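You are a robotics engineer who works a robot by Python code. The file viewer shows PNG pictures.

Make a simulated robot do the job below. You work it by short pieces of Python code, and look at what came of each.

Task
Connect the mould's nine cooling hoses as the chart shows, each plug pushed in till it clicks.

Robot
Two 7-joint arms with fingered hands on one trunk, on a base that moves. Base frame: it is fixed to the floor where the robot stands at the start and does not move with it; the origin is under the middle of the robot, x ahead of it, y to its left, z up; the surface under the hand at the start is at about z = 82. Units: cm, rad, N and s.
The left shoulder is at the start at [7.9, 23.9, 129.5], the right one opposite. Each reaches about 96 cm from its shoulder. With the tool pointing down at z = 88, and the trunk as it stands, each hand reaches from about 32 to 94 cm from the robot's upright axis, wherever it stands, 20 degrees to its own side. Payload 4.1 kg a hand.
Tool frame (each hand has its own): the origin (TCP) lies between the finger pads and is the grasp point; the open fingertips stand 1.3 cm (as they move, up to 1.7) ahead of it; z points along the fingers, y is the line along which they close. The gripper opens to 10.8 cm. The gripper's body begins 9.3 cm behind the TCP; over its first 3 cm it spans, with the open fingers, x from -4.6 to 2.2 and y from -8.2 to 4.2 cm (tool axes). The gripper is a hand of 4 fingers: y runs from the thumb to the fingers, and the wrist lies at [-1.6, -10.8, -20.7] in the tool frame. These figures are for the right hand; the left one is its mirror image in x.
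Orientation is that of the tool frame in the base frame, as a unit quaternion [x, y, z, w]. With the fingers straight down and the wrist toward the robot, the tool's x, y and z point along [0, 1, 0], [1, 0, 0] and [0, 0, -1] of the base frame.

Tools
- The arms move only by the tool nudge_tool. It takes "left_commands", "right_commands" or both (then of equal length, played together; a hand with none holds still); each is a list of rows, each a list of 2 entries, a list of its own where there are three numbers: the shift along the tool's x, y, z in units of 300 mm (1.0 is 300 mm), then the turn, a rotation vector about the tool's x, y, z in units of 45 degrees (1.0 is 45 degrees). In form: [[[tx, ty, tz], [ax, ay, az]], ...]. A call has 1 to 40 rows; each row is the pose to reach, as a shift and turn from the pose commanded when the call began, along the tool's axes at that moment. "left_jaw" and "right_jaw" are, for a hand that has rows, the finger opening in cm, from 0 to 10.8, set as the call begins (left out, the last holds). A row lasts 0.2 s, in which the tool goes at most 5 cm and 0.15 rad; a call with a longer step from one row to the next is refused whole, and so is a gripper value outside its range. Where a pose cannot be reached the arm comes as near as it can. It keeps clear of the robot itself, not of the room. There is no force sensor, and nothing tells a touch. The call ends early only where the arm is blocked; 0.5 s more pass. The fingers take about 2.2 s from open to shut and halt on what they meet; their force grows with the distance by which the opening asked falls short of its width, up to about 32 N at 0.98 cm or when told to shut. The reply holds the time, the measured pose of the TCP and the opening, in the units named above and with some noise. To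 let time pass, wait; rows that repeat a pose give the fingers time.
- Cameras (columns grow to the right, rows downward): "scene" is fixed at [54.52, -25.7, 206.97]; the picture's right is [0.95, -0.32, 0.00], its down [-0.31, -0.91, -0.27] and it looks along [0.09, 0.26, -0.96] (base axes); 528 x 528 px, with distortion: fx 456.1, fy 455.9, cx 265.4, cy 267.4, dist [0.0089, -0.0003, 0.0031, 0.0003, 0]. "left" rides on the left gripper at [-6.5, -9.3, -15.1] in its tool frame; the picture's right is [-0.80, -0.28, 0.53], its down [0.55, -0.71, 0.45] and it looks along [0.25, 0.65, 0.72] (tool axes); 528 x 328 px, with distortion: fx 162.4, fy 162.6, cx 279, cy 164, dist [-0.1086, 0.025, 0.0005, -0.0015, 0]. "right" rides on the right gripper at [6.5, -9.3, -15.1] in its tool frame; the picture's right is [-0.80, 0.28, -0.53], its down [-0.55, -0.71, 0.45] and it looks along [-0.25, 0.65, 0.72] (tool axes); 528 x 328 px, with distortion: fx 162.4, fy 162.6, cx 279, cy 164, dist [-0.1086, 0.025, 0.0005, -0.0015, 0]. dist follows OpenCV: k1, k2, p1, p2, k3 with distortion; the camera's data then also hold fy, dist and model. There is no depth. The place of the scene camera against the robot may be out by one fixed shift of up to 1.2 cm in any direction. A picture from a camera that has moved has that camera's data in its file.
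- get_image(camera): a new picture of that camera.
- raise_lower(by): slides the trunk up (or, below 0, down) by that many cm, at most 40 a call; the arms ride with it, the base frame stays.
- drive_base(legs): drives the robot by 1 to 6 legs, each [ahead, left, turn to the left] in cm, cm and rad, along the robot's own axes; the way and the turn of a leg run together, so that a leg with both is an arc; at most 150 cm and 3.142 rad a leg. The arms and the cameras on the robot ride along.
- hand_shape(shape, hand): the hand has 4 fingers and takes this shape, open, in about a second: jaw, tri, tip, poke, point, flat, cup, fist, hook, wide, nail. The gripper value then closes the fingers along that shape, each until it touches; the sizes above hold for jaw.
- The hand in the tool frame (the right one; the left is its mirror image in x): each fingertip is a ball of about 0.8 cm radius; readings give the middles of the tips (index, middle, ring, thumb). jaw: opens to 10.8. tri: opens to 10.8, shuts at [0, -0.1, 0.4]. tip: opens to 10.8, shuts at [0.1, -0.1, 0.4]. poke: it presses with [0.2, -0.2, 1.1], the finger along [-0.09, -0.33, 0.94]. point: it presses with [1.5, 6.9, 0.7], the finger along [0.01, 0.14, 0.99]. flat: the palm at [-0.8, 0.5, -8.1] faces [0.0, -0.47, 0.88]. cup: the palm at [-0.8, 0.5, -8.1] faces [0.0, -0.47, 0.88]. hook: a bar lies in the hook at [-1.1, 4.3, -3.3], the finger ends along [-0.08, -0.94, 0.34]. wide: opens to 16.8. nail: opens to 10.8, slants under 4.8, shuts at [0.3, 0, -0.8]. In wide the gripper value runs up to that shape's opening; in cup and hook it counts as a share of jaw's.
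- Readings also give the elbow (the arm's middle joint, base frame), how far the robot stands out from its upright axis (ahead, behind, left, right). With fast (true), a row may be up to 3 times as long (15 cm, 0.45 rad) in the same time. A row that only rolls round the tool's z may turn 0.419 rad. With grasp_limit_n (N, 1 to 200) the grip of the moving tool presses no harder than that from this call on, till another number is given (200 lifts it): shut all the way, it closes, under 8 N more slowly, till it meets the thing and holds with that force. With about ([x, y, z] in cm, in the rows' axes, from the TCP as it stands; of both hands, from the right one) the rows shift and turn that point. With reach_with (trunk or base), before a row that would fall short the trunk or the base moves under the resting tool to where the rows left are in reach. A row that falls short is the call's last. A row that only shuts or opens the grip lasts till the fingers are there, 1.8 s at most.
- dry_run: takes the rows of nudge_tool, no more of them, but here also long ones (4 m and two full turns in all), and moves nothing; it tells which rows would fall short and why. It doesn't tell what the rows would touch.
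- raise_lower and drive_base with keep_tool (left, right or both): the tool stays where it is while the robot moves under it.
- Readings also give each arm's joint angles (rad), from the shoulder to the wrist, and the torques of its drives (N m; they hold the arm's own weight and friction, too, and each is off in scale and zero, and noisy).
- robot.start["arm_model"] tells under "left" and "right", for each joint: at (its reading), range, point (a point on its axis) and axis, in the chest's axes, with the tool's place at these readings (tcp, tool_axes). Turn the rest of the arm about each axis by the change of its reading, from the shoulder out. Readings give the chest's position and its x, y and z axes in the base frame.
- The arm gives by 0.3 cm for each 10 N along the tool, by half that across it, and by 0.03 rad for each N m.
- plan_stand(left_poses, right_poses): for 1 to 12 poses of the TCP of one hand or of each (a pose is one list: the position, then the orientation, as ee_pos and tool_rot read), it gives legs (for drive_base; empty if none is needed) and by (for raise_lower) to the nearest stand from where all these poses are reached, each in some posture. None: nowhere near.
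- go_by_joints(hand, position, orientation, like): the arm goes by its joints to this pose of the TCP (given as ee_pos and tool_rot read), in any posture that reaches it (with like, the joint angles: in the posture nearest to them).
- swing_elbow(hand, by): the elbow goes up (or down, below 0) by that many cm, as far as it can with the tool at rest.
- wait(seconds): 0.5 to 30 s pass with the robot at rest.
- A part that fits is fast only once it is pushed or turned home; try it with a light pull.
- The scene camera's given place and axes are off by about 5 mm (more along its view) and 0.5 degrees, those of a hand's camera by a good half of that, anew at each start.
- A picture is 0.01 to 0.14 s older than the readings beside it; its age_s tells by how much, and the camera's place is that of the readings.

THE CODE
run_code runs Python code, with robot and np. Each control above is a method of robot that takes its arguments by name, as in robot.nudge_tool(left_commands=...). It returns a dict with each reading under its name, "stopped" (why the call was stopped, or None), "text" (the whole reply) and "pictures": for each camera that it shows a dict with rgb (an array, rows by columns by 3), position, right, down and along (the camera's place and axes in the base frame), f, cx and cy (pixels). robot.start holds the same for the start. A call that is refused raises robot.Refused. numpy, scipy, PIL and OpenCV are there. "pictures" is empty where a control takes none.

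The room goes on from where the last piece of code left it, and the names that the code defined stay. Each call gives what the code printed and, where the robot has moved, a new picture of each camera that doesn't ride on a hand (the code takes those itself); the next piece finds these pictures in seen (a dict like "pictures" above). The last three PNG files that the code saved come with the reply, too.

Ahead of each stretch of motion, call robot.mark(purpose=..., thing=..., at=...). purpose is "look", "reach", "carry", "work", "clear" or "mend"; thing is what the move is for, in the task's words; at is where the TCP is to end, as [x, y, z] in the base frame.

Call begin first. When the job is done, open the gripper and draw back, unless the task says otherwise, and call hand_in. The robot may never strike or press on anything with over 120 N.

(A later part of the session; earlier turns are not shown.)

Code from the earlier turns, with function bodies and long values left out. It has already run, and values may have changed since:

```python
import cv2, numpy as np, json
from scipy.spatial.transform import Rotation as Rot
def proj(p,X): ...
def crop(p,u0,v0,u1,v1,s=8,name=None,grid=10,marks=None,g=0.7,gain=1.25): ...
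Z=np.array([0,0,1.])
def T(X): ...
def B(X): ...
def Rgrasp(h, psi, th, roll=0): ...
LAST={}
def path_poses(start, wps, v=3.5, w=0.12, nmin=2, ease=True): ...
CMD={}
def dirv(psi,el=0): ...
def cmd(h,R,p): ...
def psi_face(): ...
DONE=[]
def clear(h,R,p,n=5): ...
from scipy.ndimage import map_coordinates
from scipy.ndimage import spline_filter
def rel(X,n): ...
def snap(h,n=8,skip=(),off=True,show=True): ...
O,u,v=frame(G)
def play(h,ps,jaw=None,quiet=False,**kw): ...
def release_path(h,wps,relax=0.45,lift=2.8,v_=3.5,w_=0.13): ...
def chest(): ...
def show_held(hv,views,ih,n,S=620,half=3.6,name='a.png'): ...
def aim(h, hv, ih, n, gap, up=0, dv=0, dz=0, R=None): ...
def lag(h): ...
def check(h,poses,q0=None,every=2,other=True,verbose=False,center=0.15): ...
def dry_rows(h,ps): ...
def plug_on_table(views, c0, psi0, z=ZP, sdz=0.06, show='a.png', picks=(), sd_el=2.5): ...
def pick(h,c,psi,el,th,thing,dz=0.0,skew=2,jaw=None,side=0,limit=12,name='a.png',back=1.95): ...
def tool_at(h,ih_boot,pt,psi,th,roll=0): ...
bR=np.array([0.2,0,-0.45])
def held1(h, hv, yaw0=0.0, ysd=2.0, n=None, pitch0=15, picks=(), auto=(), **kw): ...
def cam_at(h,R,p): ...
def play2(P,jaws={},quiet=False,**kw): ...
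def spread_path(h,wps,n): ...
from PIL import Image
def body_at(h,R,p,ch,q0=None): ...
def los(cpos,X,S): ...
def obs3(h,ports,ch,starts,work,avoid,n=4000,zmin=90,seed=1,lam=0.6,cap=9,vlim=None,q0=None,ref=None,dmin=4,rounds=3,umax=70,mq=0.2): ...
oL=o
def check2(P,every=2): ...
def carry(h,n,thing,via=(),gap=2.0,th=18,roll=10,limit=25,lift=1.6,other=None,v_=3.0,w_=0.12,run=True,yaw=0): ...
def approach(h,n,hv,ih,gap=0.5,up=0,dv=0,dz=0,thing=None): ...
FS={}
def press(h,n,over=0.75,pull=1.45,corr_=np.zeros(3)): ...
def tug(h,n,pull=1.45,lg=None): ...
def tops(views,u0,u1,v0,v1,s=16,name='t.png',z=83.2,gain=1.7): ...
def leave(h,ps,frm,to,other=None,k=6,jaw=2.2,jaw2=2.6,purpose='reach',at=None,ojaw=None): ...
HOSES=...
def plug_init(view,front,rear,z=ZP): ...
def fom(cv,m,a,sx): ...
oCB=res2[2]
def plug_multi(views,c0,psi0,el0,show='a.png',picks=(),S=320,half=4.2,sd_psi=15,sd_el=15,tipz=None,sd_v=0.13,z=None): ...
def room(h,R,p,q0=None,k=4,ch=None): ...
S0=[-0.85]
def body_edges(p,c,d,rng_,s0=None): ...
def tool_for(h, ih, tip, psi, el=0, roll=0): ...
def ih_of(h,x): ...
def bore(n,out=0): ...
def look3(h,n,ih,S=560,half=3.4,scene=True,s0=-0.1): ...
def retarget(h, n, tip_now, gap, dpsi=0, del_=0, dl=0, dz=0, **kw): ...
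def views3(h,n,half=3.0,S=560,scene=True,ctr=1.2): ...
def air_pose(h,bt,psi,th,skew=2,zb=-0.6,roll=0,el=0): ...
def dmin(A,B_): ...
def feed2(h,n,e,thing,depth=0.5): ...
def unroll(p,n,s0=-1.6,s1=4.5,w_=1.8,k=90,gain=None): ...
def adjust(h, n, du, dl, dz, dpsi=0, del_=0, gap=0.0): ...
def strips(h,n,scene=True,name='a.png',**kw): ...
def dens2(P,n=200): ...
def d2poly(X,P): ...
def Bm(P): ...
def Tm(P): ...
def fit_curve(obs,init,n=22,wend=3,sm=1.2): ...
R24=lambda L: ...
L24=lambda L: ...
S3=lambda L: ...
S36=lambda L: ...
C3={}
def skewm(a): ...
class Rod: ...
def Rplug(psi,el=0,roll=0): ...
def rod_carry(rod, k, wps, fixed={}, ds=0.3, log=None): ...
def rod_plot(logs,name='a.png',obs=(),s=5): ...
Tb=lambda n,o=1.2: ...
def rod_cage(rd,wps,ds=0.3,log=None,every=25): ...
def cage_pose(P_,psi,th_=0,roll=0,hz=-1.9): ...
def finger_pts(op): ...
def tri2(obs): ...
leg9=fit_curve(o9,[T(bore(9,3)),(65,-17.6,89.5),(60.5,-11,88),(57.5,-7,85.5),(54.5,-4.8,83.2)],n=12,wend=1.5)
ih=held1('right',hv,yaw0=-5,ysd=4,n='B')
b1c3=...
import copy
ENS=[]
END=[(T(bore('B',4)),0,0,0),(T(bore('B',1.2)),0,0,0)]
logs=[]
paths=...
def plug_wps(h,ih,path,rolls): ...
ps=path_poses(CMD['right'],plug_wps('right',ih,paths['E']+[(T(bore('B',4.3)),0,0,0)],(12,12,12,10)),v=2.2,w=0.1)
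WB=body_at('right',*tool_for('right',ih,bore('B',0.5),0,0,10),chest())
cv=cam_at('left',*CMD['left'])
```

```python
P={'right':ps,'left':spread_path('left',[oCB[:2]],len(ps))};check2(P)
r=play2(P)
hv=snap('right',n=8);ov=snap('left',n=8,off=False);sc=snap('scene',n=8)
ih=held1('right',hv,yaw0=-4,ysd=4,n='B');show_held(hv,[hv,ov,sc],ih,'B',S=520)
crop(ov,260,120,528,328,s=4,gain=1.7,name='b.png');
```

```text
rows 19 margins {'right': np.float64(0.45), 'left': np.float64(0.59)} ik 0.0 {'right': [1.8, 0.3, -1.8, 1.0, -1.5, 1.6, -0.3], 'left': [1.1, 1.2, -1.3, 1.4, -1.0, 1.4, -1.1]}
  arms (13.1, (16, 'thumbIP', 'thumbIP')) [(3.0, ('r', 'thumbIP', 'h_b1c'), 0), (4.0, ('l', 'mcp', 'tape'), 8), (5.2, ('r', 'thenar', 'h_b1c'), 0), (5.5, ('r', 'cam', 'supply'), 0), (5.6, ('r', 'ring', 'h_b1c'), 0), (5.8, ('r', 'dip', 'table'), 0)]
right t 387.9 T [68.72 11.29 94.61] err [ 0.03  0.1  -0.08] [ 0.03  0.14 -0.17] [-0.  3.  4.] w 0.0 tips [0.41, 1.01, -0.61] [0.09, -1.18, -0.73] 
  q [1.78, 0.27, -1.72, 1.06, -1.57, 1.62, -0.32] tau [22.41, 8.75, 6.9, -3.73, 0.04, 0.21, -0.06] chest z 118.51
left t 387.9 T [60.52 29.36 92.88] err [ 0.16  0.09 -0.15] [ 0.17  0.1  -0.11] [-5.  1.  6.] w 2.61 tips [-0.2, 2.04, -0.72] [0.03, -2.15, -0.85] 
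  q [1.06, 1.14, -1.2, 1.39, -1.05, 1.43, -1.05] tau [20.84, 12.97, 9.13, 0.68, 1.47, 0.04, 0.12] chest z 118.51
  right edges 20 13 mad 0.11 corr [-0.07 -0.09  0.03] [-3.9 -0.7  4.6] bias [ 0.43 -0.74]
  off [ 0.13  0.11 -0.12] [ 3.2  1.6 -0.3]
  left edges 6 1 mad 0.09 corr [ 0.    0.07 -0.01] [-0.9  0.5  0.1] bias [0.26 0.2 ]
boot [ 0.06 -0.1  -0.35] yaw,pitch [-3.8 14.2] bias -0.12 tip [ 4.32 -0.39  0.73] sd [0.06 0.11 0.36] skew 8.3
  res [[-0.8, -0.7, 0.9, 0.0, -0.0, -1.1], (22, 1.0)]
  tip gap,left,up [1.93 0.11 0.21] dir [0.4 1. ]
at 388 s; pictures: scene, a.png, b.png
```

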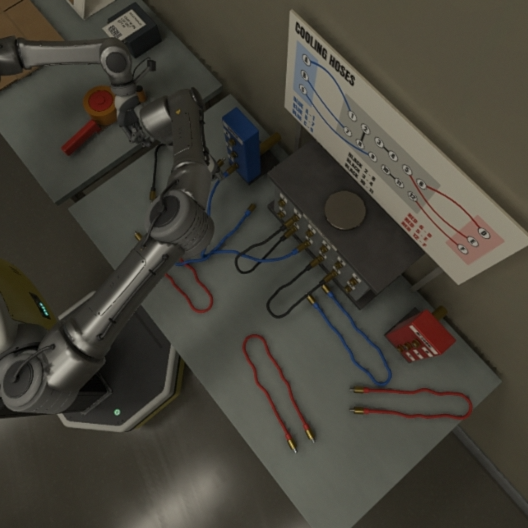

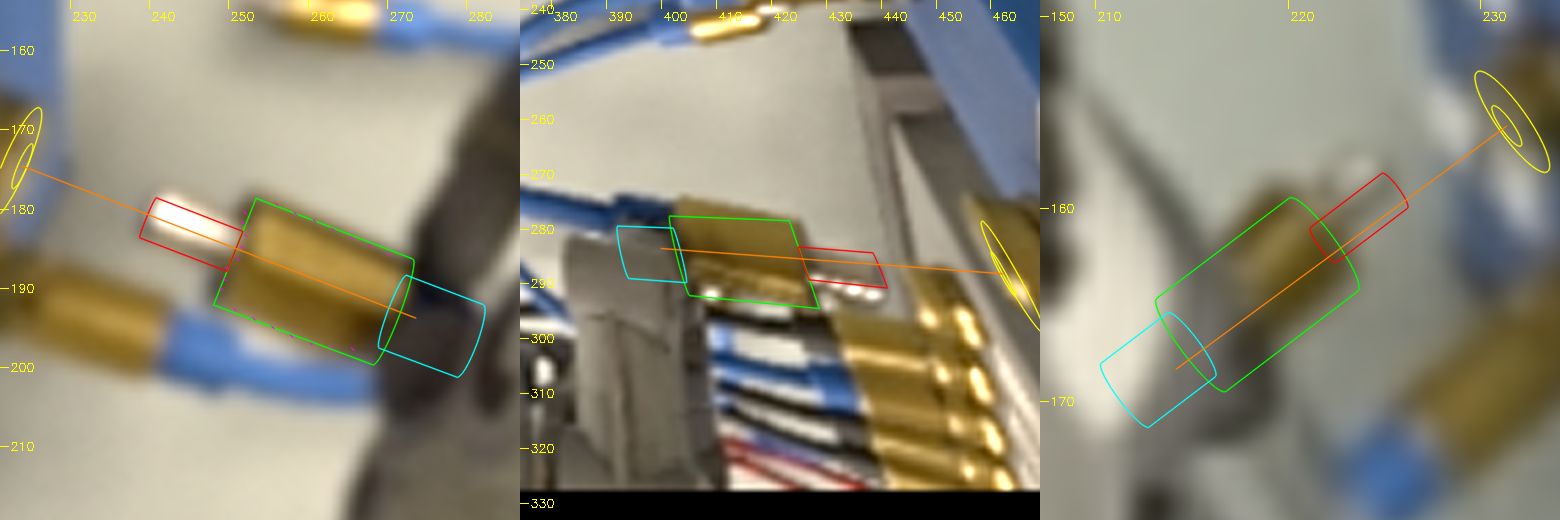

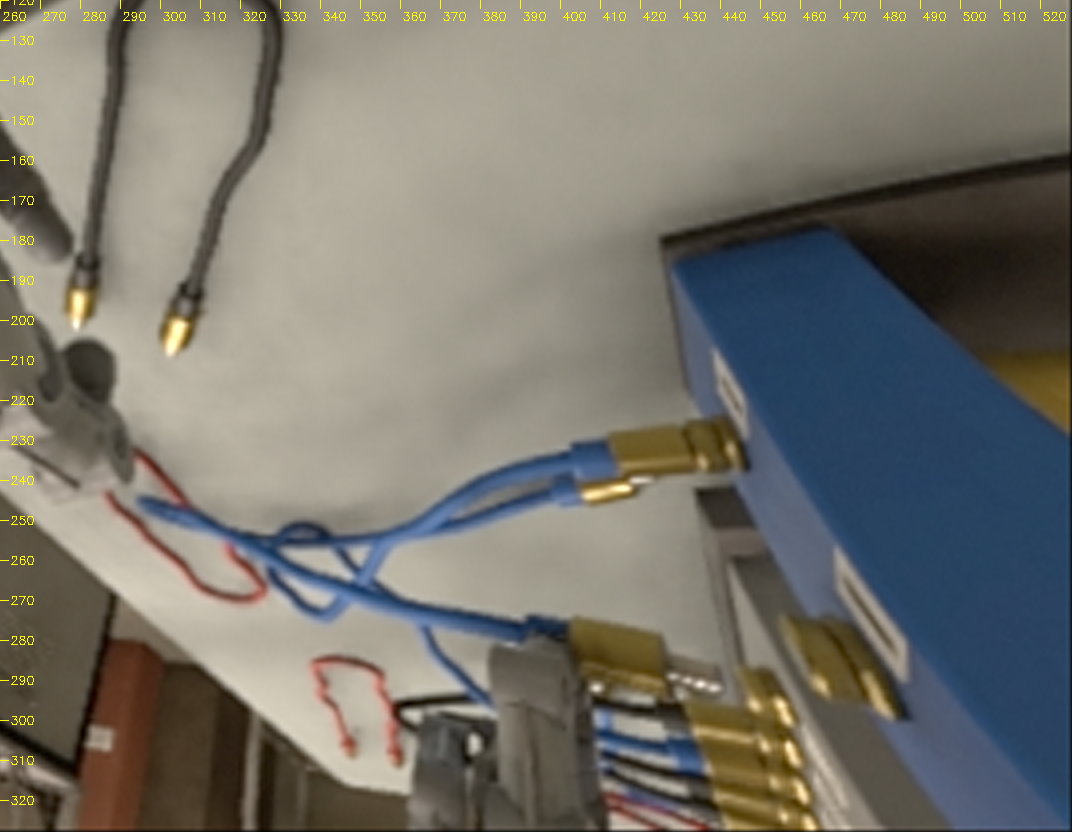

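```python
vs=strips('right','B',s1=6.2,k=75)
Rt,t=vs[0]['tool'];c,d=t+Rt@ih[0],Rt@ih[1];S0[0]=-0.6
pc,pps,pel=plug_multi(vs[:2],c,0.4,4,sd_v=0.03,sd_psi=6,sd_el=8,show='b.png',S=500);S0[0]=-0.85
d=dirv(pps,pel);print(rel(pc+d*2.5,'B').round(2),Rt.T@(pc-t),Rt.T@d)
```

```text
off [ 0.13  0.08 -0.12] [1.9 2.2 2.5]
  off [ 0.15  0.01 -0.09] [-6.2  0.8  6.1]
   right socket off 0.02 dia 1.54
   left socket off 0.36 dia 1.72
plug [7.064e+01 1.139e+01 9.523e+01 3.200e+00 9.890e+00 4.000e-02] [22, 20] boot [68.73 11.28 94.9 ] tip z 95.66 offs [ 0.03 -0.   -0.03 -0.  ]
[2.02 0.26 0.82] [ 1.89306407 -0.3210071  -0.09249305] [ 0.98658368 -0.12979649  0.09902275]
at 388 s; pictures: a.png, b.png
```

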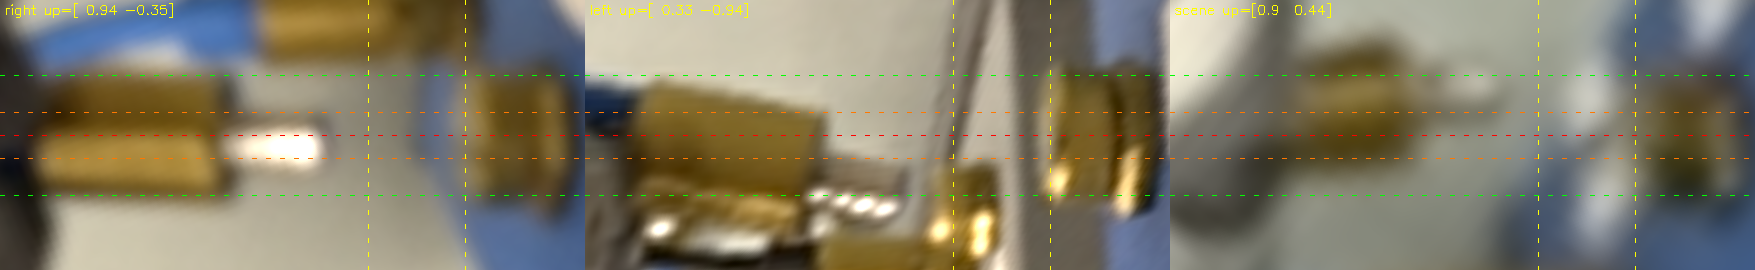

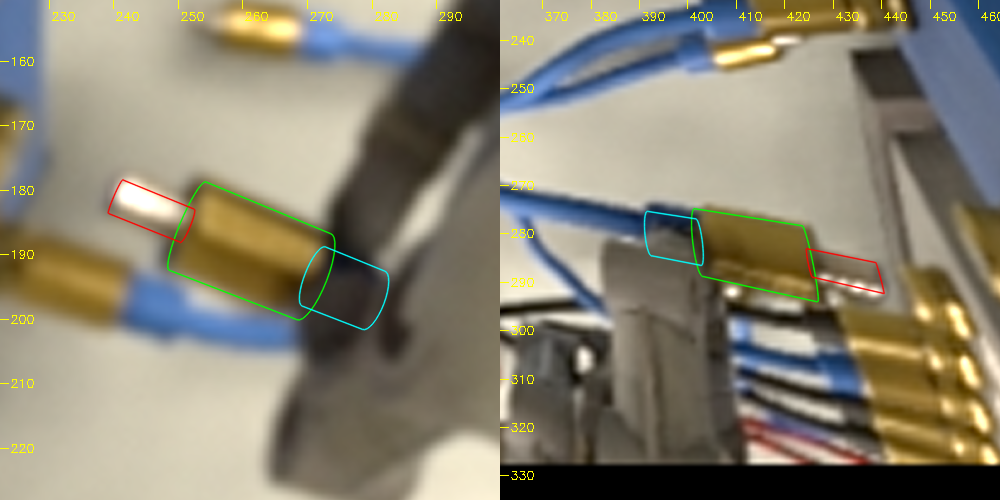

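```python
ih=(Rt.T@(pc-t),Rt.T@d)
Rn,p0=aim('right',vs[0],ih,'B',0.45);print(clear('right',Rn,p0+u*2.1,4),room('right',Rn,p0+u*2.1))
r=approach('right','B',vs[0],ih,gap=0.45,thing='blue hose plug for B')
def fit2(h,n,vs,ih,show=None):
    Rt,t=vs[0]['tool'];c,d=t+Rt@ih[0],Rt@ih[1];d_=T(d);S0[0]=-0.6
    pc,pps,pel=plug_multi(vs[:2],c,np.degrees(np.arctan2(d_[1],d_[0])),np.degrees(np.arcsin(d_[2])),sd_v=0.02,sd_psi=6,sd_el=8,show=show,S=500);S0[0]=-0.85
    d=dirv(pps,pel);e=rel(pc+d*2.5,n);print('  TIP',e.round(2),'dir',round(pps-psi_face(),1),round(pel,1),'w',LAST[h+'_gripper_width']);return (Rt.T@(pc-t),Rt.T@d),e
vs=strips('right','B');ih,e=fit2('right','B',vs,ih)
```

```text
[(1.7, 'thenar', 'sA'), (1.7, 'wrist', 'sA'), (2.63, 'thumbIP', 'supply'), (2.81, 'dip', 'sB')] (0.28, [(1.7, ('thenar', 'sA')), (1.7, ('wrist', 'sA')), (2.6, ('thumbIP', 'supply')), (2.8, ('dip', 'sB'))])
clear at seat [(1.73, 'thenar', 'sA'), (1.75, 'wrist', 'sA'), (2.68, 'thumbIP', 'supply')]
  off [-0.09  0.02 -0.15] [-0.2  2.4 -0.3]
  off [ 0.13  0.08 -0.15] [-5.3  1.   5.8]
   right socket off -0.01 dia 1.59
   left socket off 0.42 dia 1.72
plug [ 7.196e+01  1.122e+01  9.481e+01 -4.380e+00 -1.680e+00 -2.000e-02] [22, 22] boot [70.01 11.37 94.87] tip z 94.74 offs [ 0.01 -0.01 -0.01  0.  ]
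  TIP [ 0.68 -0.24 -0.11] dir -4.7 -1.7 w 0.0
at 389 s; pictures: scene, a.png
```

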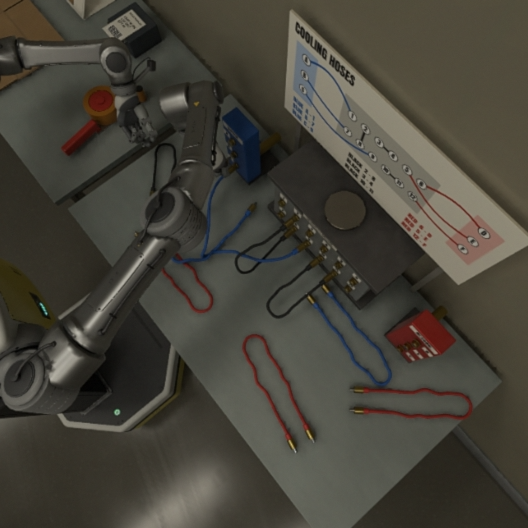

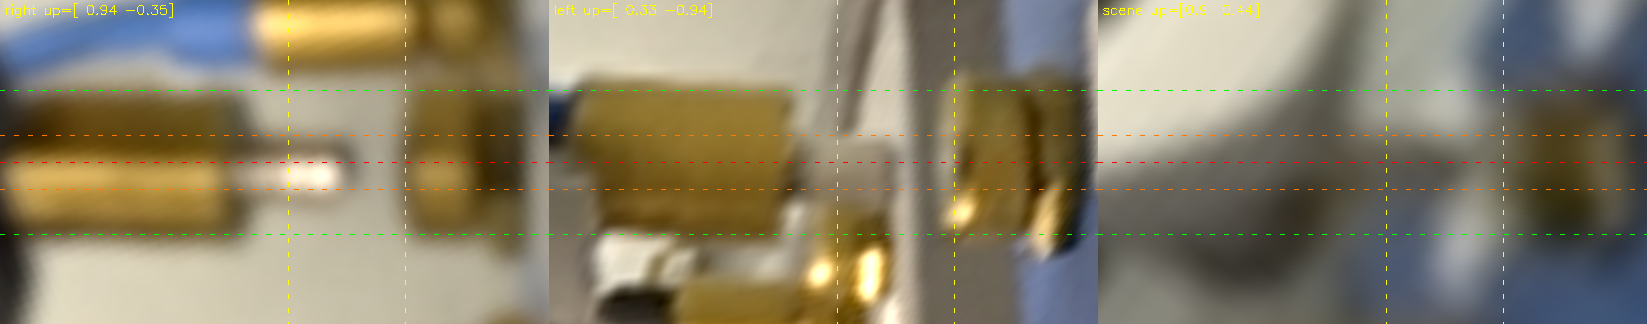

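```python
F=feed2('right','B',(0.59,-0.06,0.06),'blue hose plug into B',0.5)
vs=strips('right','B',scene=False)
```

```text
feed F [ 3.4  0.5 -0.4] lag [ 0.06  0.01 -0.09] w 0.0
  off [-0.14  0.17 -0.12] [-3.5  0.8 -3.8]
  off [ 0.11  0.02 -0.07] [-6.4  0.5  5.9]
   right socket off -0.33 dia 1.98
   left socket off 0.37 dia 1.7
at 391 s; pictures: scene, a.png
```

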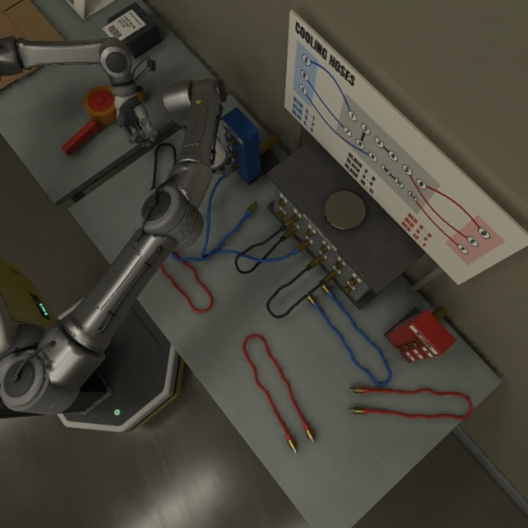

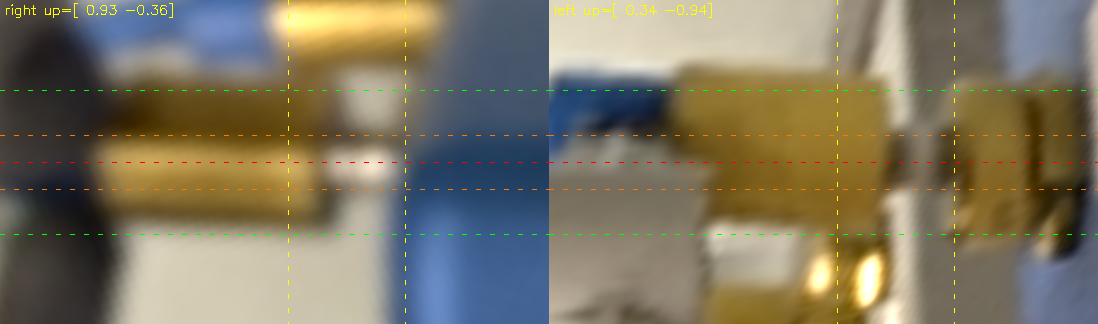

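```python
ok=press('right','B',over=0.65,pull=1.3,corr_=Z*0.12-v*0.03)
def seat2(h,n):
    oh='left' if h=='right' else 'right';vs=[FS['seat'],snap(oh,n=8,off=False,show=False),snap(h,n=8,off=False,show=False)]
    Image.fromarray(np.hstack([unroll(p,n) for p in vs])).save('a.png');print(LAST[h+'_fingertips'][0],LAST[h+'_fingertips'][3]);return vs
vs=seat2('right','B')
```

```text
press F [24.5 -0.5 -5.9] lag [-0.65  0.27  0.2 ] short of seat 0.0 w 0.0
pull F [-1.7 -1.4 -2.9] lag [0.15 0.13 0.07] gave 0.5 w 0.0
NOT SURE
[0.4, 0.37, -1.04] [0.26, -0.6, -1.0]
at 393 s; pictures: scene, a.png
```

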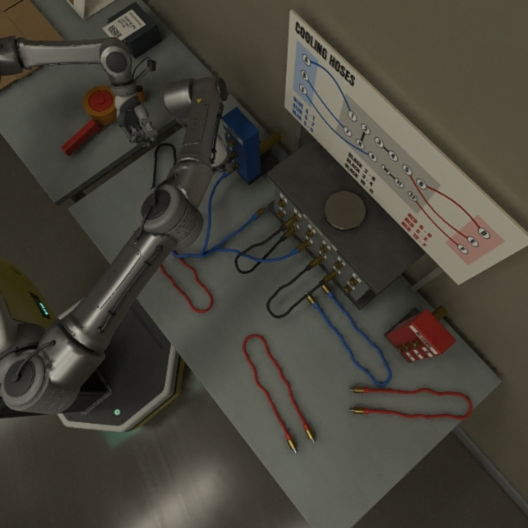

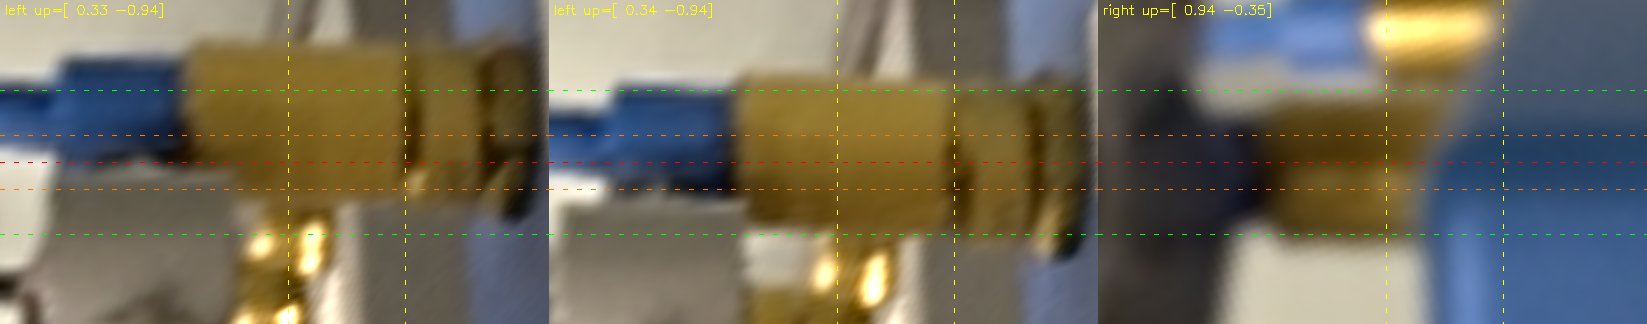

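```python
hv=snap('right',n=6,off=False,show=False);R_,p_=CMD['right'];Rt,t=hv['tool']
bt=bore('B',3.2);print(Rt.T@(bt-t))
Rn=Rot.from_rotvec(-v*np.radians(4)).as_matrix()@Rt;pn=bt-Rn@np.array([0.12,-0.07,-0.72]);print(T(pn-t),clear('right',Rn,pn,6),room('right',Rn,pn))
W=(Rn@Rt.T@R_,p_+(pn-t))
robot.mark(purpose='work',thing='blue hose plug in B, light pull',at=pn.round(1).tolist())
r=play('right',[(R_,p_)]*3+[W]*2,jaw=2.0,quiet=True);print(r['right_gripper_width'])
r=play('right',[W],jaw=0,grasp_limit_n=20,quiet=True);print(r['right_gripper_width'],r['right_fingertips'][0],r['right_fingertips'][3])
FS.update(r0=dict(LAST),l0=lag('right'))
ok=tug('right','B',0.6);vs=seat2('right','B')
```

```text
[ 0.55110569 -0.04497776 -0.03009942]
[ 0.54435731  0.00841712 -0.64920496] [(2.42, 'thenar', 'sA'), (2.66, 'wrist', 'sA'), (3.03, 'thumbIP', 'sB'), (3.12, 'dip', 'sB'), (3.76, 'mcp', 'sA'), (4.11, 'bracket', 'supply')] (0.33, [(2.4, ('thenar', 'sA')), (2.7, ('wrist', 'sA')), (3.0, ('thumbIP', 'sB')), (3.1, ('dip', 'sB'))])
1.98
0.92 [0.32, 1.15, -0.83] [0.15, -1.26, -0.87]
pull F [-6.8  0.2 -0.4] lag [ 0.33 -0.1   0.08] gave 0.27 w 0.7
NOT SURE
[0.26, 1.17, -0.67] [0.17, -1.1, -0.94]
at 398 s; pictures: scene, a.png
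```

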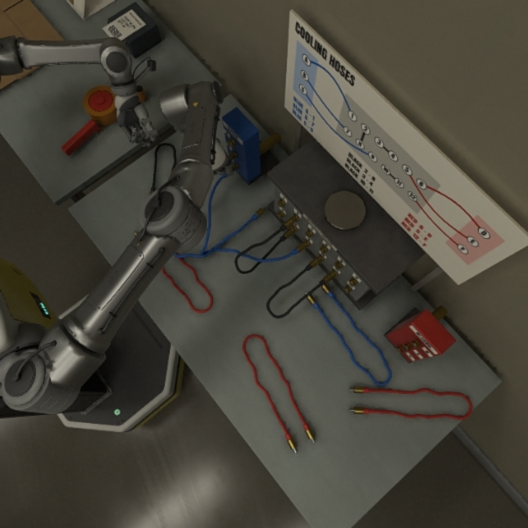

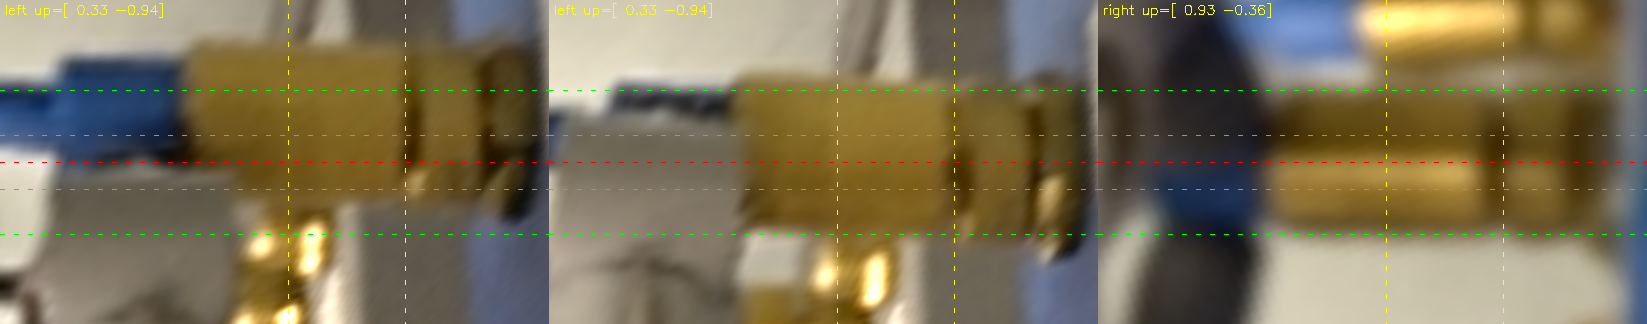

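```python
DONE.append('B')
sc=snap('scene',n=10);ov=vs[1];hv=vs[2]
tops([sc],40,80,-25,20,s=20,name='b.png')
c0,p0_=plug_init(sc,(264.5,210.5),(257.5,215));print(T(c0),p0_)
pR=plug_multi([sc,hv,ov],c0,p0_,-3,z=(83.35,0.08),S=420,sd_el=5,sd_v=0.2)
```

```text
[73.60316901 -3.23333626 83.32      ] -4.846944557797034
plug [73.25 -2.68 83.31  4.02 -1.78  0.09] [20, 8, 19] boot [71.3  -2.82 83.37] tip z 83.24 offs [ 0.05  0.1   0.07  0.1  -0.08  0.01]
at 398 s; pictures: b.png, a.png
```

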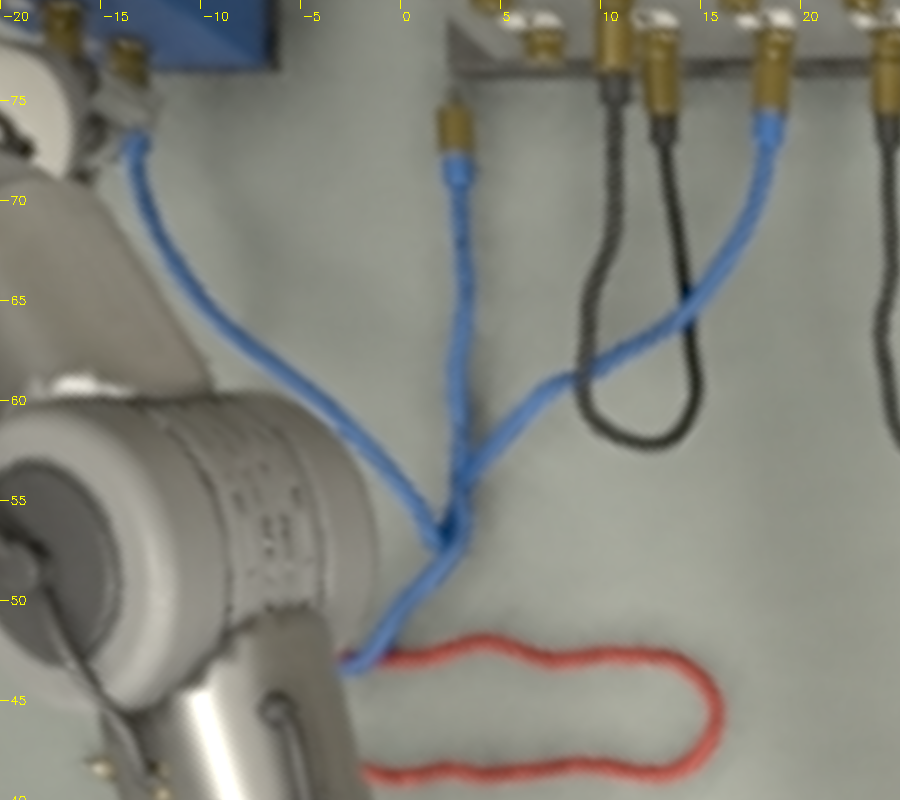

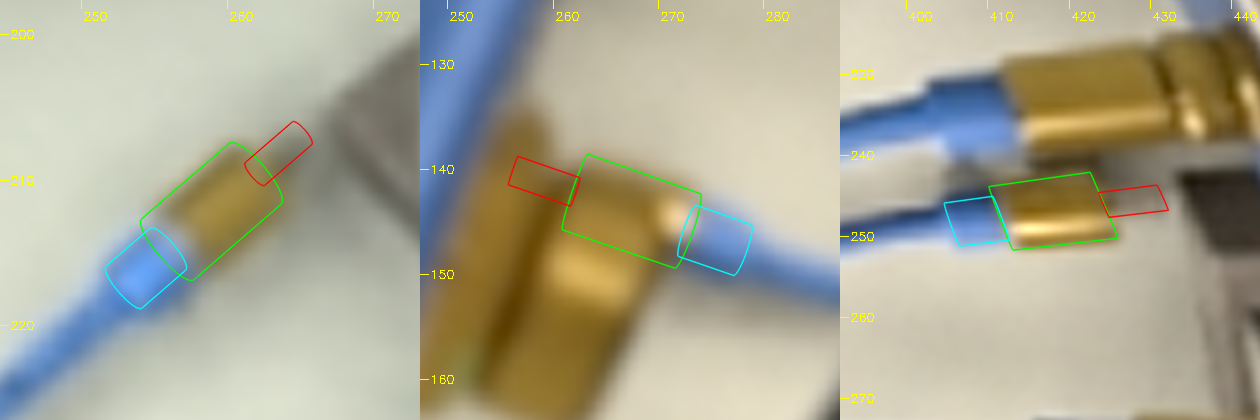

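```python
HOSES['b2']=[(71.5,11.3,94.8),(64,11,93.5),(56,10,90),(48,7,86),(45,4,85),(47,1.5,85),(52,-2.8,86.5)]
c,ps_,el_=pR;bt=B([71.42,-2.85,83.35])
for th_ in (14,20,26):
  for roll in (0,8):
    for sk in (2,-6):
        Rg,pg=air_pose('right',bt,3,th_,skew=sk,roll=roll,el=0,zb=-0.48);print(th_,roll,sk,room('right',Rg,pg,k=3),clear('right',Rg,pg,1))
for roll in (-10,0,8):
    Rn,pn=tool_at('right',bR,T(bore(7,3.15-0.6)),psi_face()-3,16,roll);print('7',roll,room('right',Rn,pn,k=4))
```

```text
14 0 2 (0.52, [(1.0, ('cam', 'supply')), (1.3, ('w6', 'supply')), (3.0, ('bracket', 'supply'))]) [(0.83, 'thumbIP', 'table')]
14 0 -6 (0.58, [(2.5, ('cam', 'supply')), (2.7, ('w6', 'supply')), (3.3, ('dip', 'foot'))]) [(0.83, 'thumbIP', 'table')]
14 8 2 (0.61, [(1.4, ('cam', 'supply')), (2.5, ('w6', 'supply')), (3.3, ('mcp', 's7'))]) [(0.86, 'mid', 'table')]
14 8 -6 (0.67, [(2.5, ('cam', 'supply')), (2.9, ('mcp', 's7')), (3.3, ('dip', 'foot'))]) [(0.83, 'mid', 'table')]
20 0 2 (0.55, [(2.8, ('cam', 'supply')), (3.1, ('w6', 'supply')), (3.6, ('wrist', 'h_b2'))]) [(0.8, 'thumbIP', 'table')]
20 0 -6 (0.62, [(3.4, ('dip', 'foot')), (3.7, ('pip', 's7')), (3.9, ('cam', 'sA'))]) [(0.8, 'thumbIP', 'table')]
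20 8 2 (0.64, [(3.0, ('cam', 'supply')), (3.6, ('w6', 'supply')), (3.8, ('dip', 'foot'))]) [(0.56, 'ring', 'table')]
20 8 -6 (0.67, [(3.4, ('dip', 'foot')), (3.5, ('mcp', 's7')), (3.8, ('pip', 'foot'))]) [(0.49, 'ring', 'table')]
26 0 2 (0.57, [(3.2, ('wrist', 'h_b2')), (3.7, ('w6', 'h_b2')), (3.9, ('dip', 'foot'))]) [(0.62, 'ring', 'table')]
26 0 -6 (0.59, [(3.5, ('dip', 'foot')), (4.0, ('pip', 's7')), (4.4, ('wrist', 'h_b2'))]) [(0.62, 'ring', 'table')]
26 8 2 (0.65, [(3.9, ('dip', 'foot')), (4.6, ('pip', 's7')), (4.7, ('cam', 'supply'))]) [(0.18, 'ring', 'table')]
26 8 -6 (0.64, [(3.5, ('dip', 'foot')), (4.1, ('pip', 'foot')), (4.2, ('mcp', 's7'))]) [(0.11, 'ring', 'table')]
7 -10 (0.39, [(1.3, ('cam', 'supply')), (1.7, ('mid', 'p8')), (1.9, ('dip', 'p8')), (1.9, ('mcp', 'p2'))])
7 0 (0.49, [(0.7, ('mcp', 'p2')), (1.2, ('mid', 'p8')), (1.5, ('dip', 'p8')), (2.1, ('pip', 'p8'))])
7 8 (0.58, [(-0.1, ('mcp', 'h_k2')), (0.9, ('mid', 'p8')), (1.3, ('dip', 'p8')), (1.5, ('pip', 'p8'))])
at 398 s; pictures: none, as the robot has not moved
```

```python
ch=chest();Rg,pg=air_pose('right',bt,3,19,skew=0,roll=0,el=0,zb=-0.48)
work={n:body_at('right',*tool_at('right',bR,T(bore(n,3.7)),psi_face()-3,17,-2),ch) for n in (7,1)}
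avoid=work[7]+work[1]+body_at('right',Rg,pg,ch)+body_at('right',Rg,pg-Rg[:,2]*8,ch)
o7=obs3('left',[7],ch,[CMD['left'],oL[:2]],work,avoid,zmin=92,lam=0.8,cap=10)
cv=cam_at('left',*CMD['left']);print('now',fom(cv,7,proj(cv,np.array([bore(7,-1),bore(7,4),bore(7,1.5),bore(7,2.5)])),-1),proj(cv,bore(7,1)))
ps=release_path('right',[(Rgrasp('right',5,19,5),B([67.5,4,100])),cmd('right',Rg,pg-Rg[:,2]*9),cmd('right',Rg,pg-Rg[:,2]*4)],relax=0.35,lift=3.0)
q=check('right',ps);dry_rows('right',ps)
```

```text
observer tcp [60. 29. 93.] z [-0.13 -0.9  -0.41] cam [ 72.  39. 105.] px/cm [11.] turn 2.0 [ 1.1  1.1 -1.3  1.4 -1.   1.4 -1.1] clear 4.2 16.4 [[447.0, 289.0]]
now 10.877073492425719 [443.87136709 293.46901246]
rows 14 margin 0.32 ik err 0.0 q end [1.72, 0.44, -1.97, 1.29, -1.75, 1.45, -0.28]
   [(1.7, ('dip', 'pB'), 2), (1.9, ('thumbIP', 'pB'), 0), (2.2, ('ring', 'h_b2'), 2), (2.4, ('mid', 'h_b2'), 0), (2.5, ('thenar', 'sA'), 0), (2.9, ('wrist', 'sA'), 2), (3.5, ('pip', 'pB'), 0)]
  dry: every row is in reach
at 398 s; pictures: scene
```

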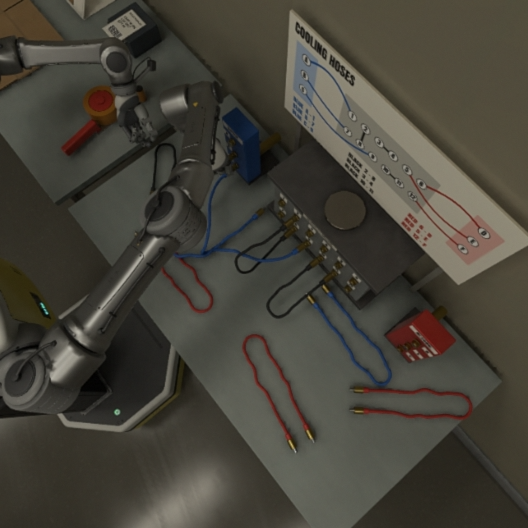

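```python
def occl(ns): return [('plug',bore(n,s_),0.9) for n in ns for s_ in np.arange(-1,6,0.7)]
o7=obs3('left',[7],ch,[CMD['left'],oL[:2]],{7:work[7]+occl(['B','C'])},avoid,zmin=92,lam=0.8,cap=10)
cv=cam_at('left',*o7[:2]);print([round(los(cv['position'],bore(7,s_),work[7]+occl(['B','C'])),2) for s_ in (-0.5,0.5,1.5,2.5,3.2)])
```

```text
observer tcp [60. 29. 94.] z [-0.08 -0.9  -0.43] cam [ 71.  39. 106.] px/cm [10.3] turn 1.0 [ 1.1  1.2 -1.3  1.4 -1.   1.4 -1. ] clear 5.0 15.7 [[437.0, 286.0]]
[0.62, 0.64, 0.62, 0.33, -0.25]
at 398 s; pictures: none, as the robot has not moved
```

```python
o7=(o7[0],o7[1]+Z*2.5);cv=cam_at('left',*o7);print([round(los(cv['position'],bore(7,s_),work[7]+occl(['B','C'])),2) for s_ in (-0.5,0.5,1.5,2.5,3.2)],proj(cv,bore(7,1)))
r=leave('right',ps,'blue hose plug in B','blue hose plug for 7',other=spread_path('left',[o7],len(ps)-6),at=pg)
hv=snap('right',n=8);ov=snap('left',n=8,off=False)
pR=plug_multi([hv,ov,sc],c,ps_,el_,z=(83.33,0.06),S=420,sd_el=3,sd_v=0.12)
```

```text
[1.58, 1.58, 1.26, 0.4, -0.14] [434.43131186 272.6355    ]
right t 401.6 T [70.28 -3.22 86.61] err [ 0.06 -0.11 -0.23] [-0.12 -0.03 -0.08] [-2.  4.  2.] w 2.62 tips [0.19, 2.1, -0.72] [0.08, -2.23, -0.95] 
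  q [1.68, 0.45, -1.9, 1.3, -1.8, 1.49, -0.28] tau [23.22, 6.63, 6.71, -3.37, -0.26, 0.34, -0.08] chest z 118.88
left t 401.6 T [60.16 28.75 96.39] err [ 0.23  0.21 -0.13] [ 0.16  0.14 -0.06] [-5.  4.  3.] w 2.61 tips [-0.2, 2.04, -0.72] [0.03, -2.15, -0.85] 
  q [1.1, 1.17, -1.18, 1.44, -1.03, 1.45, -0.99] tau [20.5, 12.03, 9.37, 0.17, 1.53, 0.05, 0.09] chest z 118.88
  right edges 40 21 mad 0.13 corr [-0.04 -0.06 -0.11] [-1.6  0.7 -0.1] bias [ 0.48 -0.39]
  off [ 0.1  -0.05 -0.13] [-0.9  5.5  1.3]
  left edges 9 0 mad 0.04 corr [-0.02  0.08 -0.03] [0.2 1.2 1.2] bias [ 0.31 -0.  ]
plug [73.23 -2.68 83.25  1.36 -0.95  0.18] [21, 22, 20] boot [71.28 -2.72 83.28] tip z 83.21 offs [-0.01 -0.02 -0.    0.28  0.03  0.07]
at 402 s; pictures: scene, a.png
```

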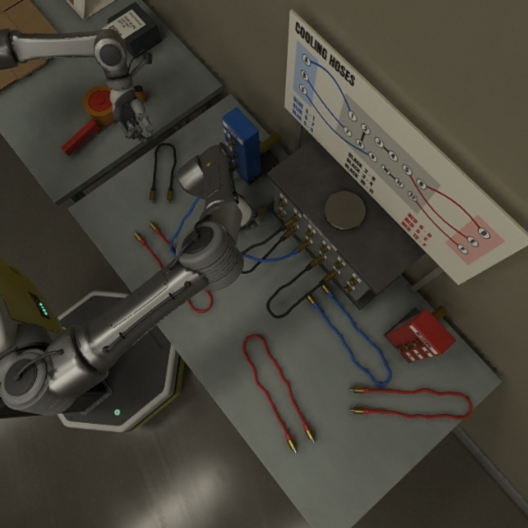

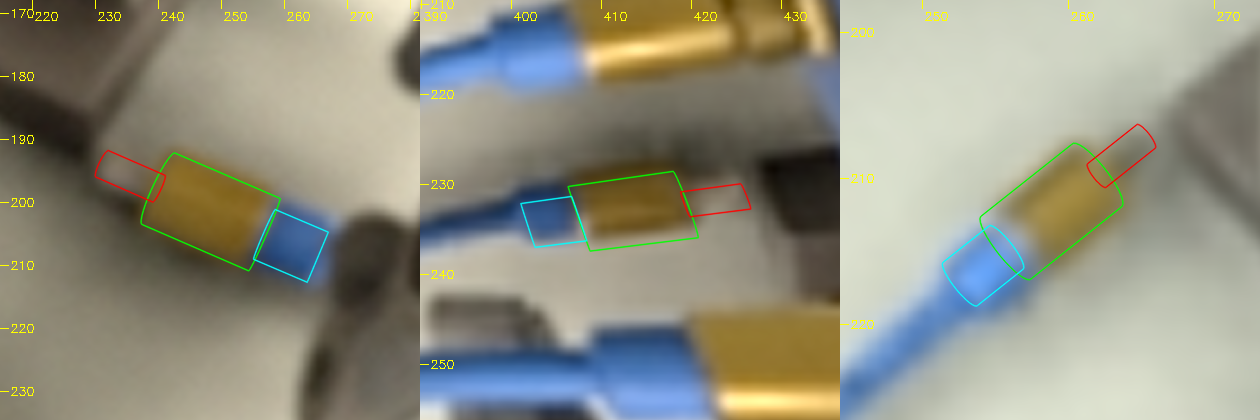

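```python
c,ps_,el_=plug_on_table([hv],pR[0],pR[1],show=None)
b=pick('right',c,ps_,0,18,'blue hose plug for 7',skew=1,dz=-0.03)
```

```text
plug [73.41 -2.67 83.31  3.52  1.78  0.16] [44]
down F [-0.7 -0.4  0.3] [0.19, 2.1, -0.72] [0.08, -2.23, -0.95]
true-aim [-0.02  0.05  0.13]
shut w 0.7 [0.17, 1.21, -0.69] [0.09, -1.23, -0.92]
at 405 s; pictures: scene, a.png
```

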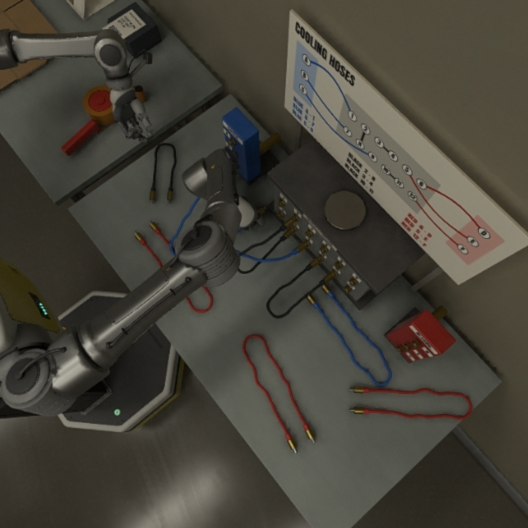

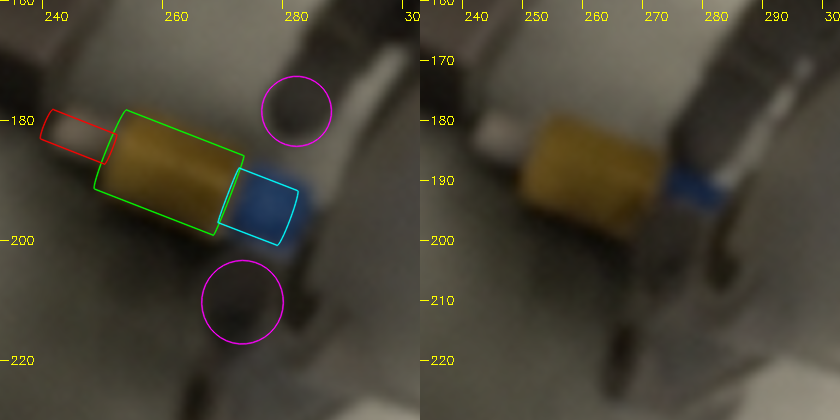

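```python
via=[cmd('right',*tool_at('right',bR,(69.0,-4.0,87.3),0,17,0))]
carry('right',7,'blue hose plug for 7',via=via,gap=1.8,th=16,roll=-2,yaw=-2,v_=1.8,run=False)
r=carry('right',7,'blue hose plug for 7',via=via,gap=1.8,th=16,roll=-2,yaw=-2,v_=1.8,limit=22)
vs=strips('right',7,s1=6.2,k=75);ih=held1('right',vs[0],yaw0=-2,ysd=4,n=7);ih2,e=fit2('right',7,vs,ih,show='b.png')
```

```text
rows 8 margin 0.47 ik err 0.0 q end [1.71, 0.55, -1.94, 1.36, -1.74, 1.53, -0.3]
   [(0.9, ('mcp', 'h_k2'), 7), (1.7, ('pip', 'h_k2'), 7), (1.7, ('wrist', 'h_k2'), 7), (2.2, ('ring', 'h_k2'), 7), (2.3, ('mid', 'h_k2'), 7), (2.7, ('dip', 'h_k2'), 7), (2.8, ('cam', 'supply'), 0)]
  dry: every row is in reach
lifted w 0.66
right t 408.0 T [68.86 -8.93 89.02] err [ 0.   -0.02 -0.1 ] [0.   0.04 0.01] [ 3.  3. -1.] w 0.44 tips [0.56, 1.1, -0.69] [0.19, -1.08, -0.86] 
  q [1.7, 0.57, -1.91, 1.38, -1.75, 1.56, -0.29] tau [23.34, 6.0, 6.8, -3.76, -0.17, 0.71, -0.05] chest z 118.88
  off [ 0.12 -0.01 -0.03] [ 3.9  3.1 -0.6]
  off [ 0.23  0.12 -0.09] [-5.6  2.2  2.9]
   right socket off 0.01 dia 1.71
   left socket off 0.32 dia 1.71
boot [ 0.08 -0.03 -0.25] yaw,pitch [ 0.4 -0.3] bias -0.37 tip [ 4.48 -0.   -0.27] sd [0.12 0.29 0.41] skew 9.6
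  res [[-1.2, -0.6, 1.7, 0.6, -0.4, -2.1], (22, 0.4)]
  tip gap,left,up [ 2.02 -0.09  1.11] dir [-2.  16.4]
plug [70.82 -9.11 89.6  -2.22 16.15 -0.11] [22, 22] boot [68.95 -9.04 89.06] tip z 90.3 offs [ 0.01  0.   -0.01 -0.  ]
  TIP [ 2.   -0.25  0.87] dir -2.5 16.1 w 0.44
at 408 s; pictures: scene, a.png, b.png
```

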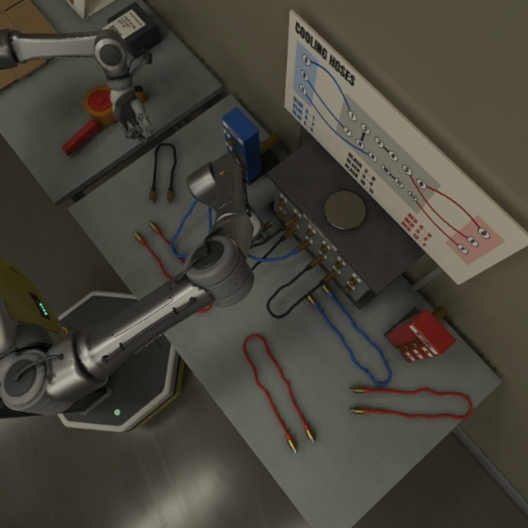

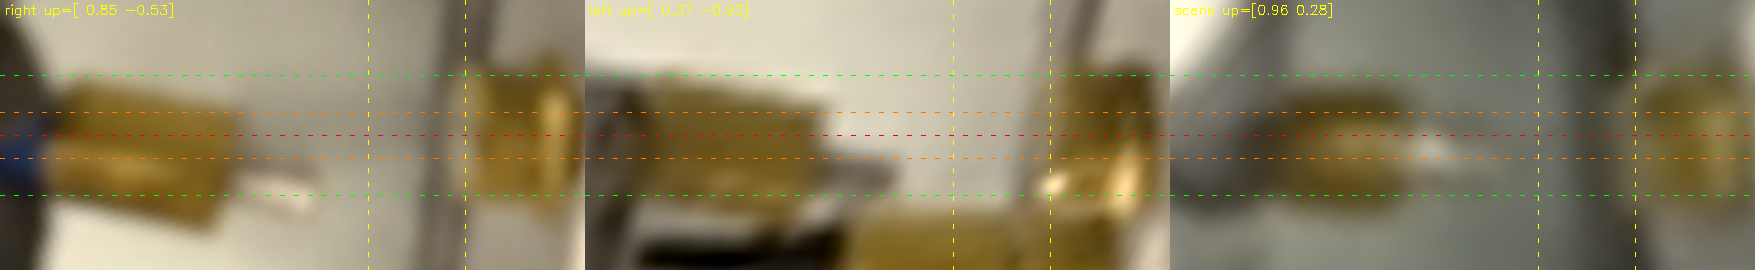

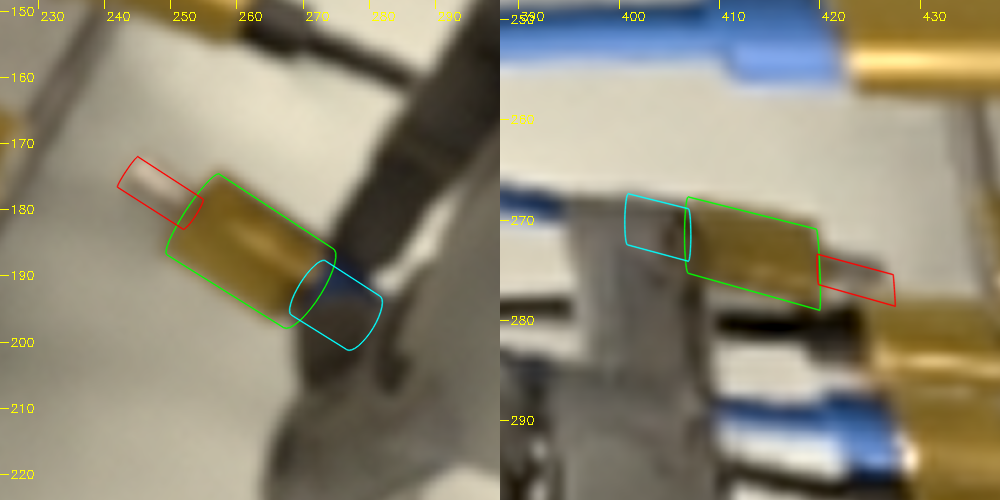

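```python
def brass(p):
    if 'br' not in p:
        a=np.asarray(p['rgb'],np.float32);p['br']=spline_filter(((a[...,0]+a[...,1])/2-a[...,2])/(a.sum(2)/3+25))
    return p['br']
def samp(p,X):
    uv=proj(p,X.reshape(-1,3));return map_coordinates(brass(p),[uv[:,1],uv[:,0]],order=3,prefilter=False).reshape(X.shape[:-1])
def strip_meas(p,n,front,y0=0,rng=0.7,sl0=0,slr=16,sock=True,L=(0.25,1.75)):
    w=np.cross(u,bore(n)-p['position']);w/=np.linalg.norm(w);dl=0.2 if p['cam']!='scene' else 0.3;O=bore(n)
    def pair(ss,ys,r):
        P_=O-u*ss[...,None]+w*ys[...,None];f=lambda k:samp(p,P_+w*k)
        a,b=f(r-dl)-f(r+dl),f(-r+dl)-f(-r-dl);return a.mean(-1),b.mean(-1)
    ys=np.arange(-0.6,0.61,0.02);ss=np.linspace(-0.55,-0.15,5);a,b=pair(ss[None]+0*ys[:,None],ys[:,None]+0*ss,0.85);so=ys[np.argmax(a+b)] if sock else 0.
    ys=y0+np.arange(-rng,rng+.01,0.02);sl=np.radians(sl0+np.arange(-slr,slr+.1,1.));ds=np.linspace(L[0],L[1],9)
    a2,b2=pair(front+ds+0*ys[:,None,None]+0*sl[None,:,None],ys[:,None,None]-np.tan(sl)[None,:,None]*ds,0.8);S=a2+b2-0.02*((np.degrees(sl)-sl0)/10)**2;i,j=np.unravel_index(S.argmax(),S.shape)
    fs=front+np.arange(-0.6,0.61,0.02);g=lambda k:np.mean([samp(p,O-u*(fs+k)[:,None]+w*(ys[i]+yy)) for yy in (-0.58,-0.45,0.45,0.58)],0);fr=fs[np.argmax(g(0.18)-g(-0.18))]
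    return dict(w=np.array([w@v,w[2]]),so=so,y=ys[i],sl=np.degrees(sl[j]),front=fr,q=(a2[i,j],b2[i,j]),qs=(a[np.argmax(a+b)],b[np.argmax(a+b)]),view=(O-p['position'])/np.linalg.norm(O-p['position']))
def gauge(h,n,gap,vs=None,wts=None,y0=None,rng=0.7,scene=True,name='a.png',socks=None,soff=None):
    oh='left' if h=='right' else 'right'
    if vs is None: vs=[snap(h,n=10,show=False),snap(oh,n=10,show=False,off=False)]+([snap('scene',n=10)] if scene else [])
    M=[strip_meas(p,n,gap+1.3,0 if y0 is None else y0[i],rng,sock=True if socks is None else socks[i]) for i,p in enumerate(vs)];wts=np.array(wts or [1,0.8,0.4][:len(vs)],float)
    if soff:
        for i,x in soff.items(): M[i]['so']=x
    ims=[];s1=max(4.5,gap+4.3);k=int(min(90,560/(s1+1.6)))
    for p,m in zip(vs,M):
        m['tip']=m['y']+np.tan(np.radians(m['sl']))*1.3-m['so'];print('  ',p['cam'],m['w'].round(2),'sock',round(m['so'],2),np.round(m['qs'],2),'| front',round(m['front'],2),'y',round(m['y']-m['so'],2),'slope',round(m['sl']),'tip',round(m['tip'],2),np.round(m['q'],2))
        im=unroll(p,n,s1=s1,k=k).copy();f=lambda s_,y:(int((s1-s_)*k),int((1.8-y)*k));F=gap+1.3;t=np.tan(np.radians(m['sl']))
        for e in (0.8,-0.8): cv2.line(im,f(m['front'],m['y']+e+t*(F-m['front'])),f(F+2,m['y']+e-2*t),(255,0,255),1);cv2.line(im,f(0,m['so']+e*1.06),f(-0.7,m['so']+e*1.06),(0,255,255),1)
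        cv2.line(im,f(m['front'],m['y']+.8),f(m['front'],m['y']-.8),(255,0,255),1);ims.append(im)
    Image.fromarray(np.hstack(ims)).save(name)
    A=np.array([m['w'] for m in M])*wts[:,None];ls=lambda b:np.linalg.lstsq(A,np.array(b)*wts,rcond=None)[0]
    sl=ls([m['sl'] for m in M]);yb=ls([m['y']-m['so']-np.tan(np.radians(m['sl']))*1.0 for m in M]);tp=yb+np.tan(np.radians(sl))*2.3
    m=M[0];dep=(v*yb[0]+Z*yb[1])@m['view'];g=m['front']-1.3-dep*(m['view']@u)
    e=np.r_[g,tp];print('  GAUGE tip gap,left,up',e.round(2),'heading,el',sl.round(1),'resid',(A@tp/wts-[m['tip'] for m in M]).round(2),'w',LAST[h+'_gripper_width']);gauge.vs=vs;gauge.M=M;return e,sl
e,sl=gauge('right',7,2.0,vs=vs,y0=[-0.4,-0.3,-0.2])
```

```text
right [ 0.85 -0.53] sock 0.0 [0.22 0.27] | front 3.18 y -0.4 slope -9 tip -0.61 [0.28 0.31]
   left [ 0.37 -0.93] sock 0.04 [0.18 0.09] | front 3.22 y -0.42 slope -8 tip -0.6 [0.23 0.23]
   scene [0.96 0.28] sock -0.1 [0.21 0.2 ] | front 3.14 y -0.1 slope 0 tip -0.1 [0.22 0.21]
  GAUGE tip gap,left,up [ 1.9  -0.35  0.54] heading,el [-5.   7.5] resid [ 0.02 -0.03 -0.08] w 0.44
at 408 s; pictures: a.png
```

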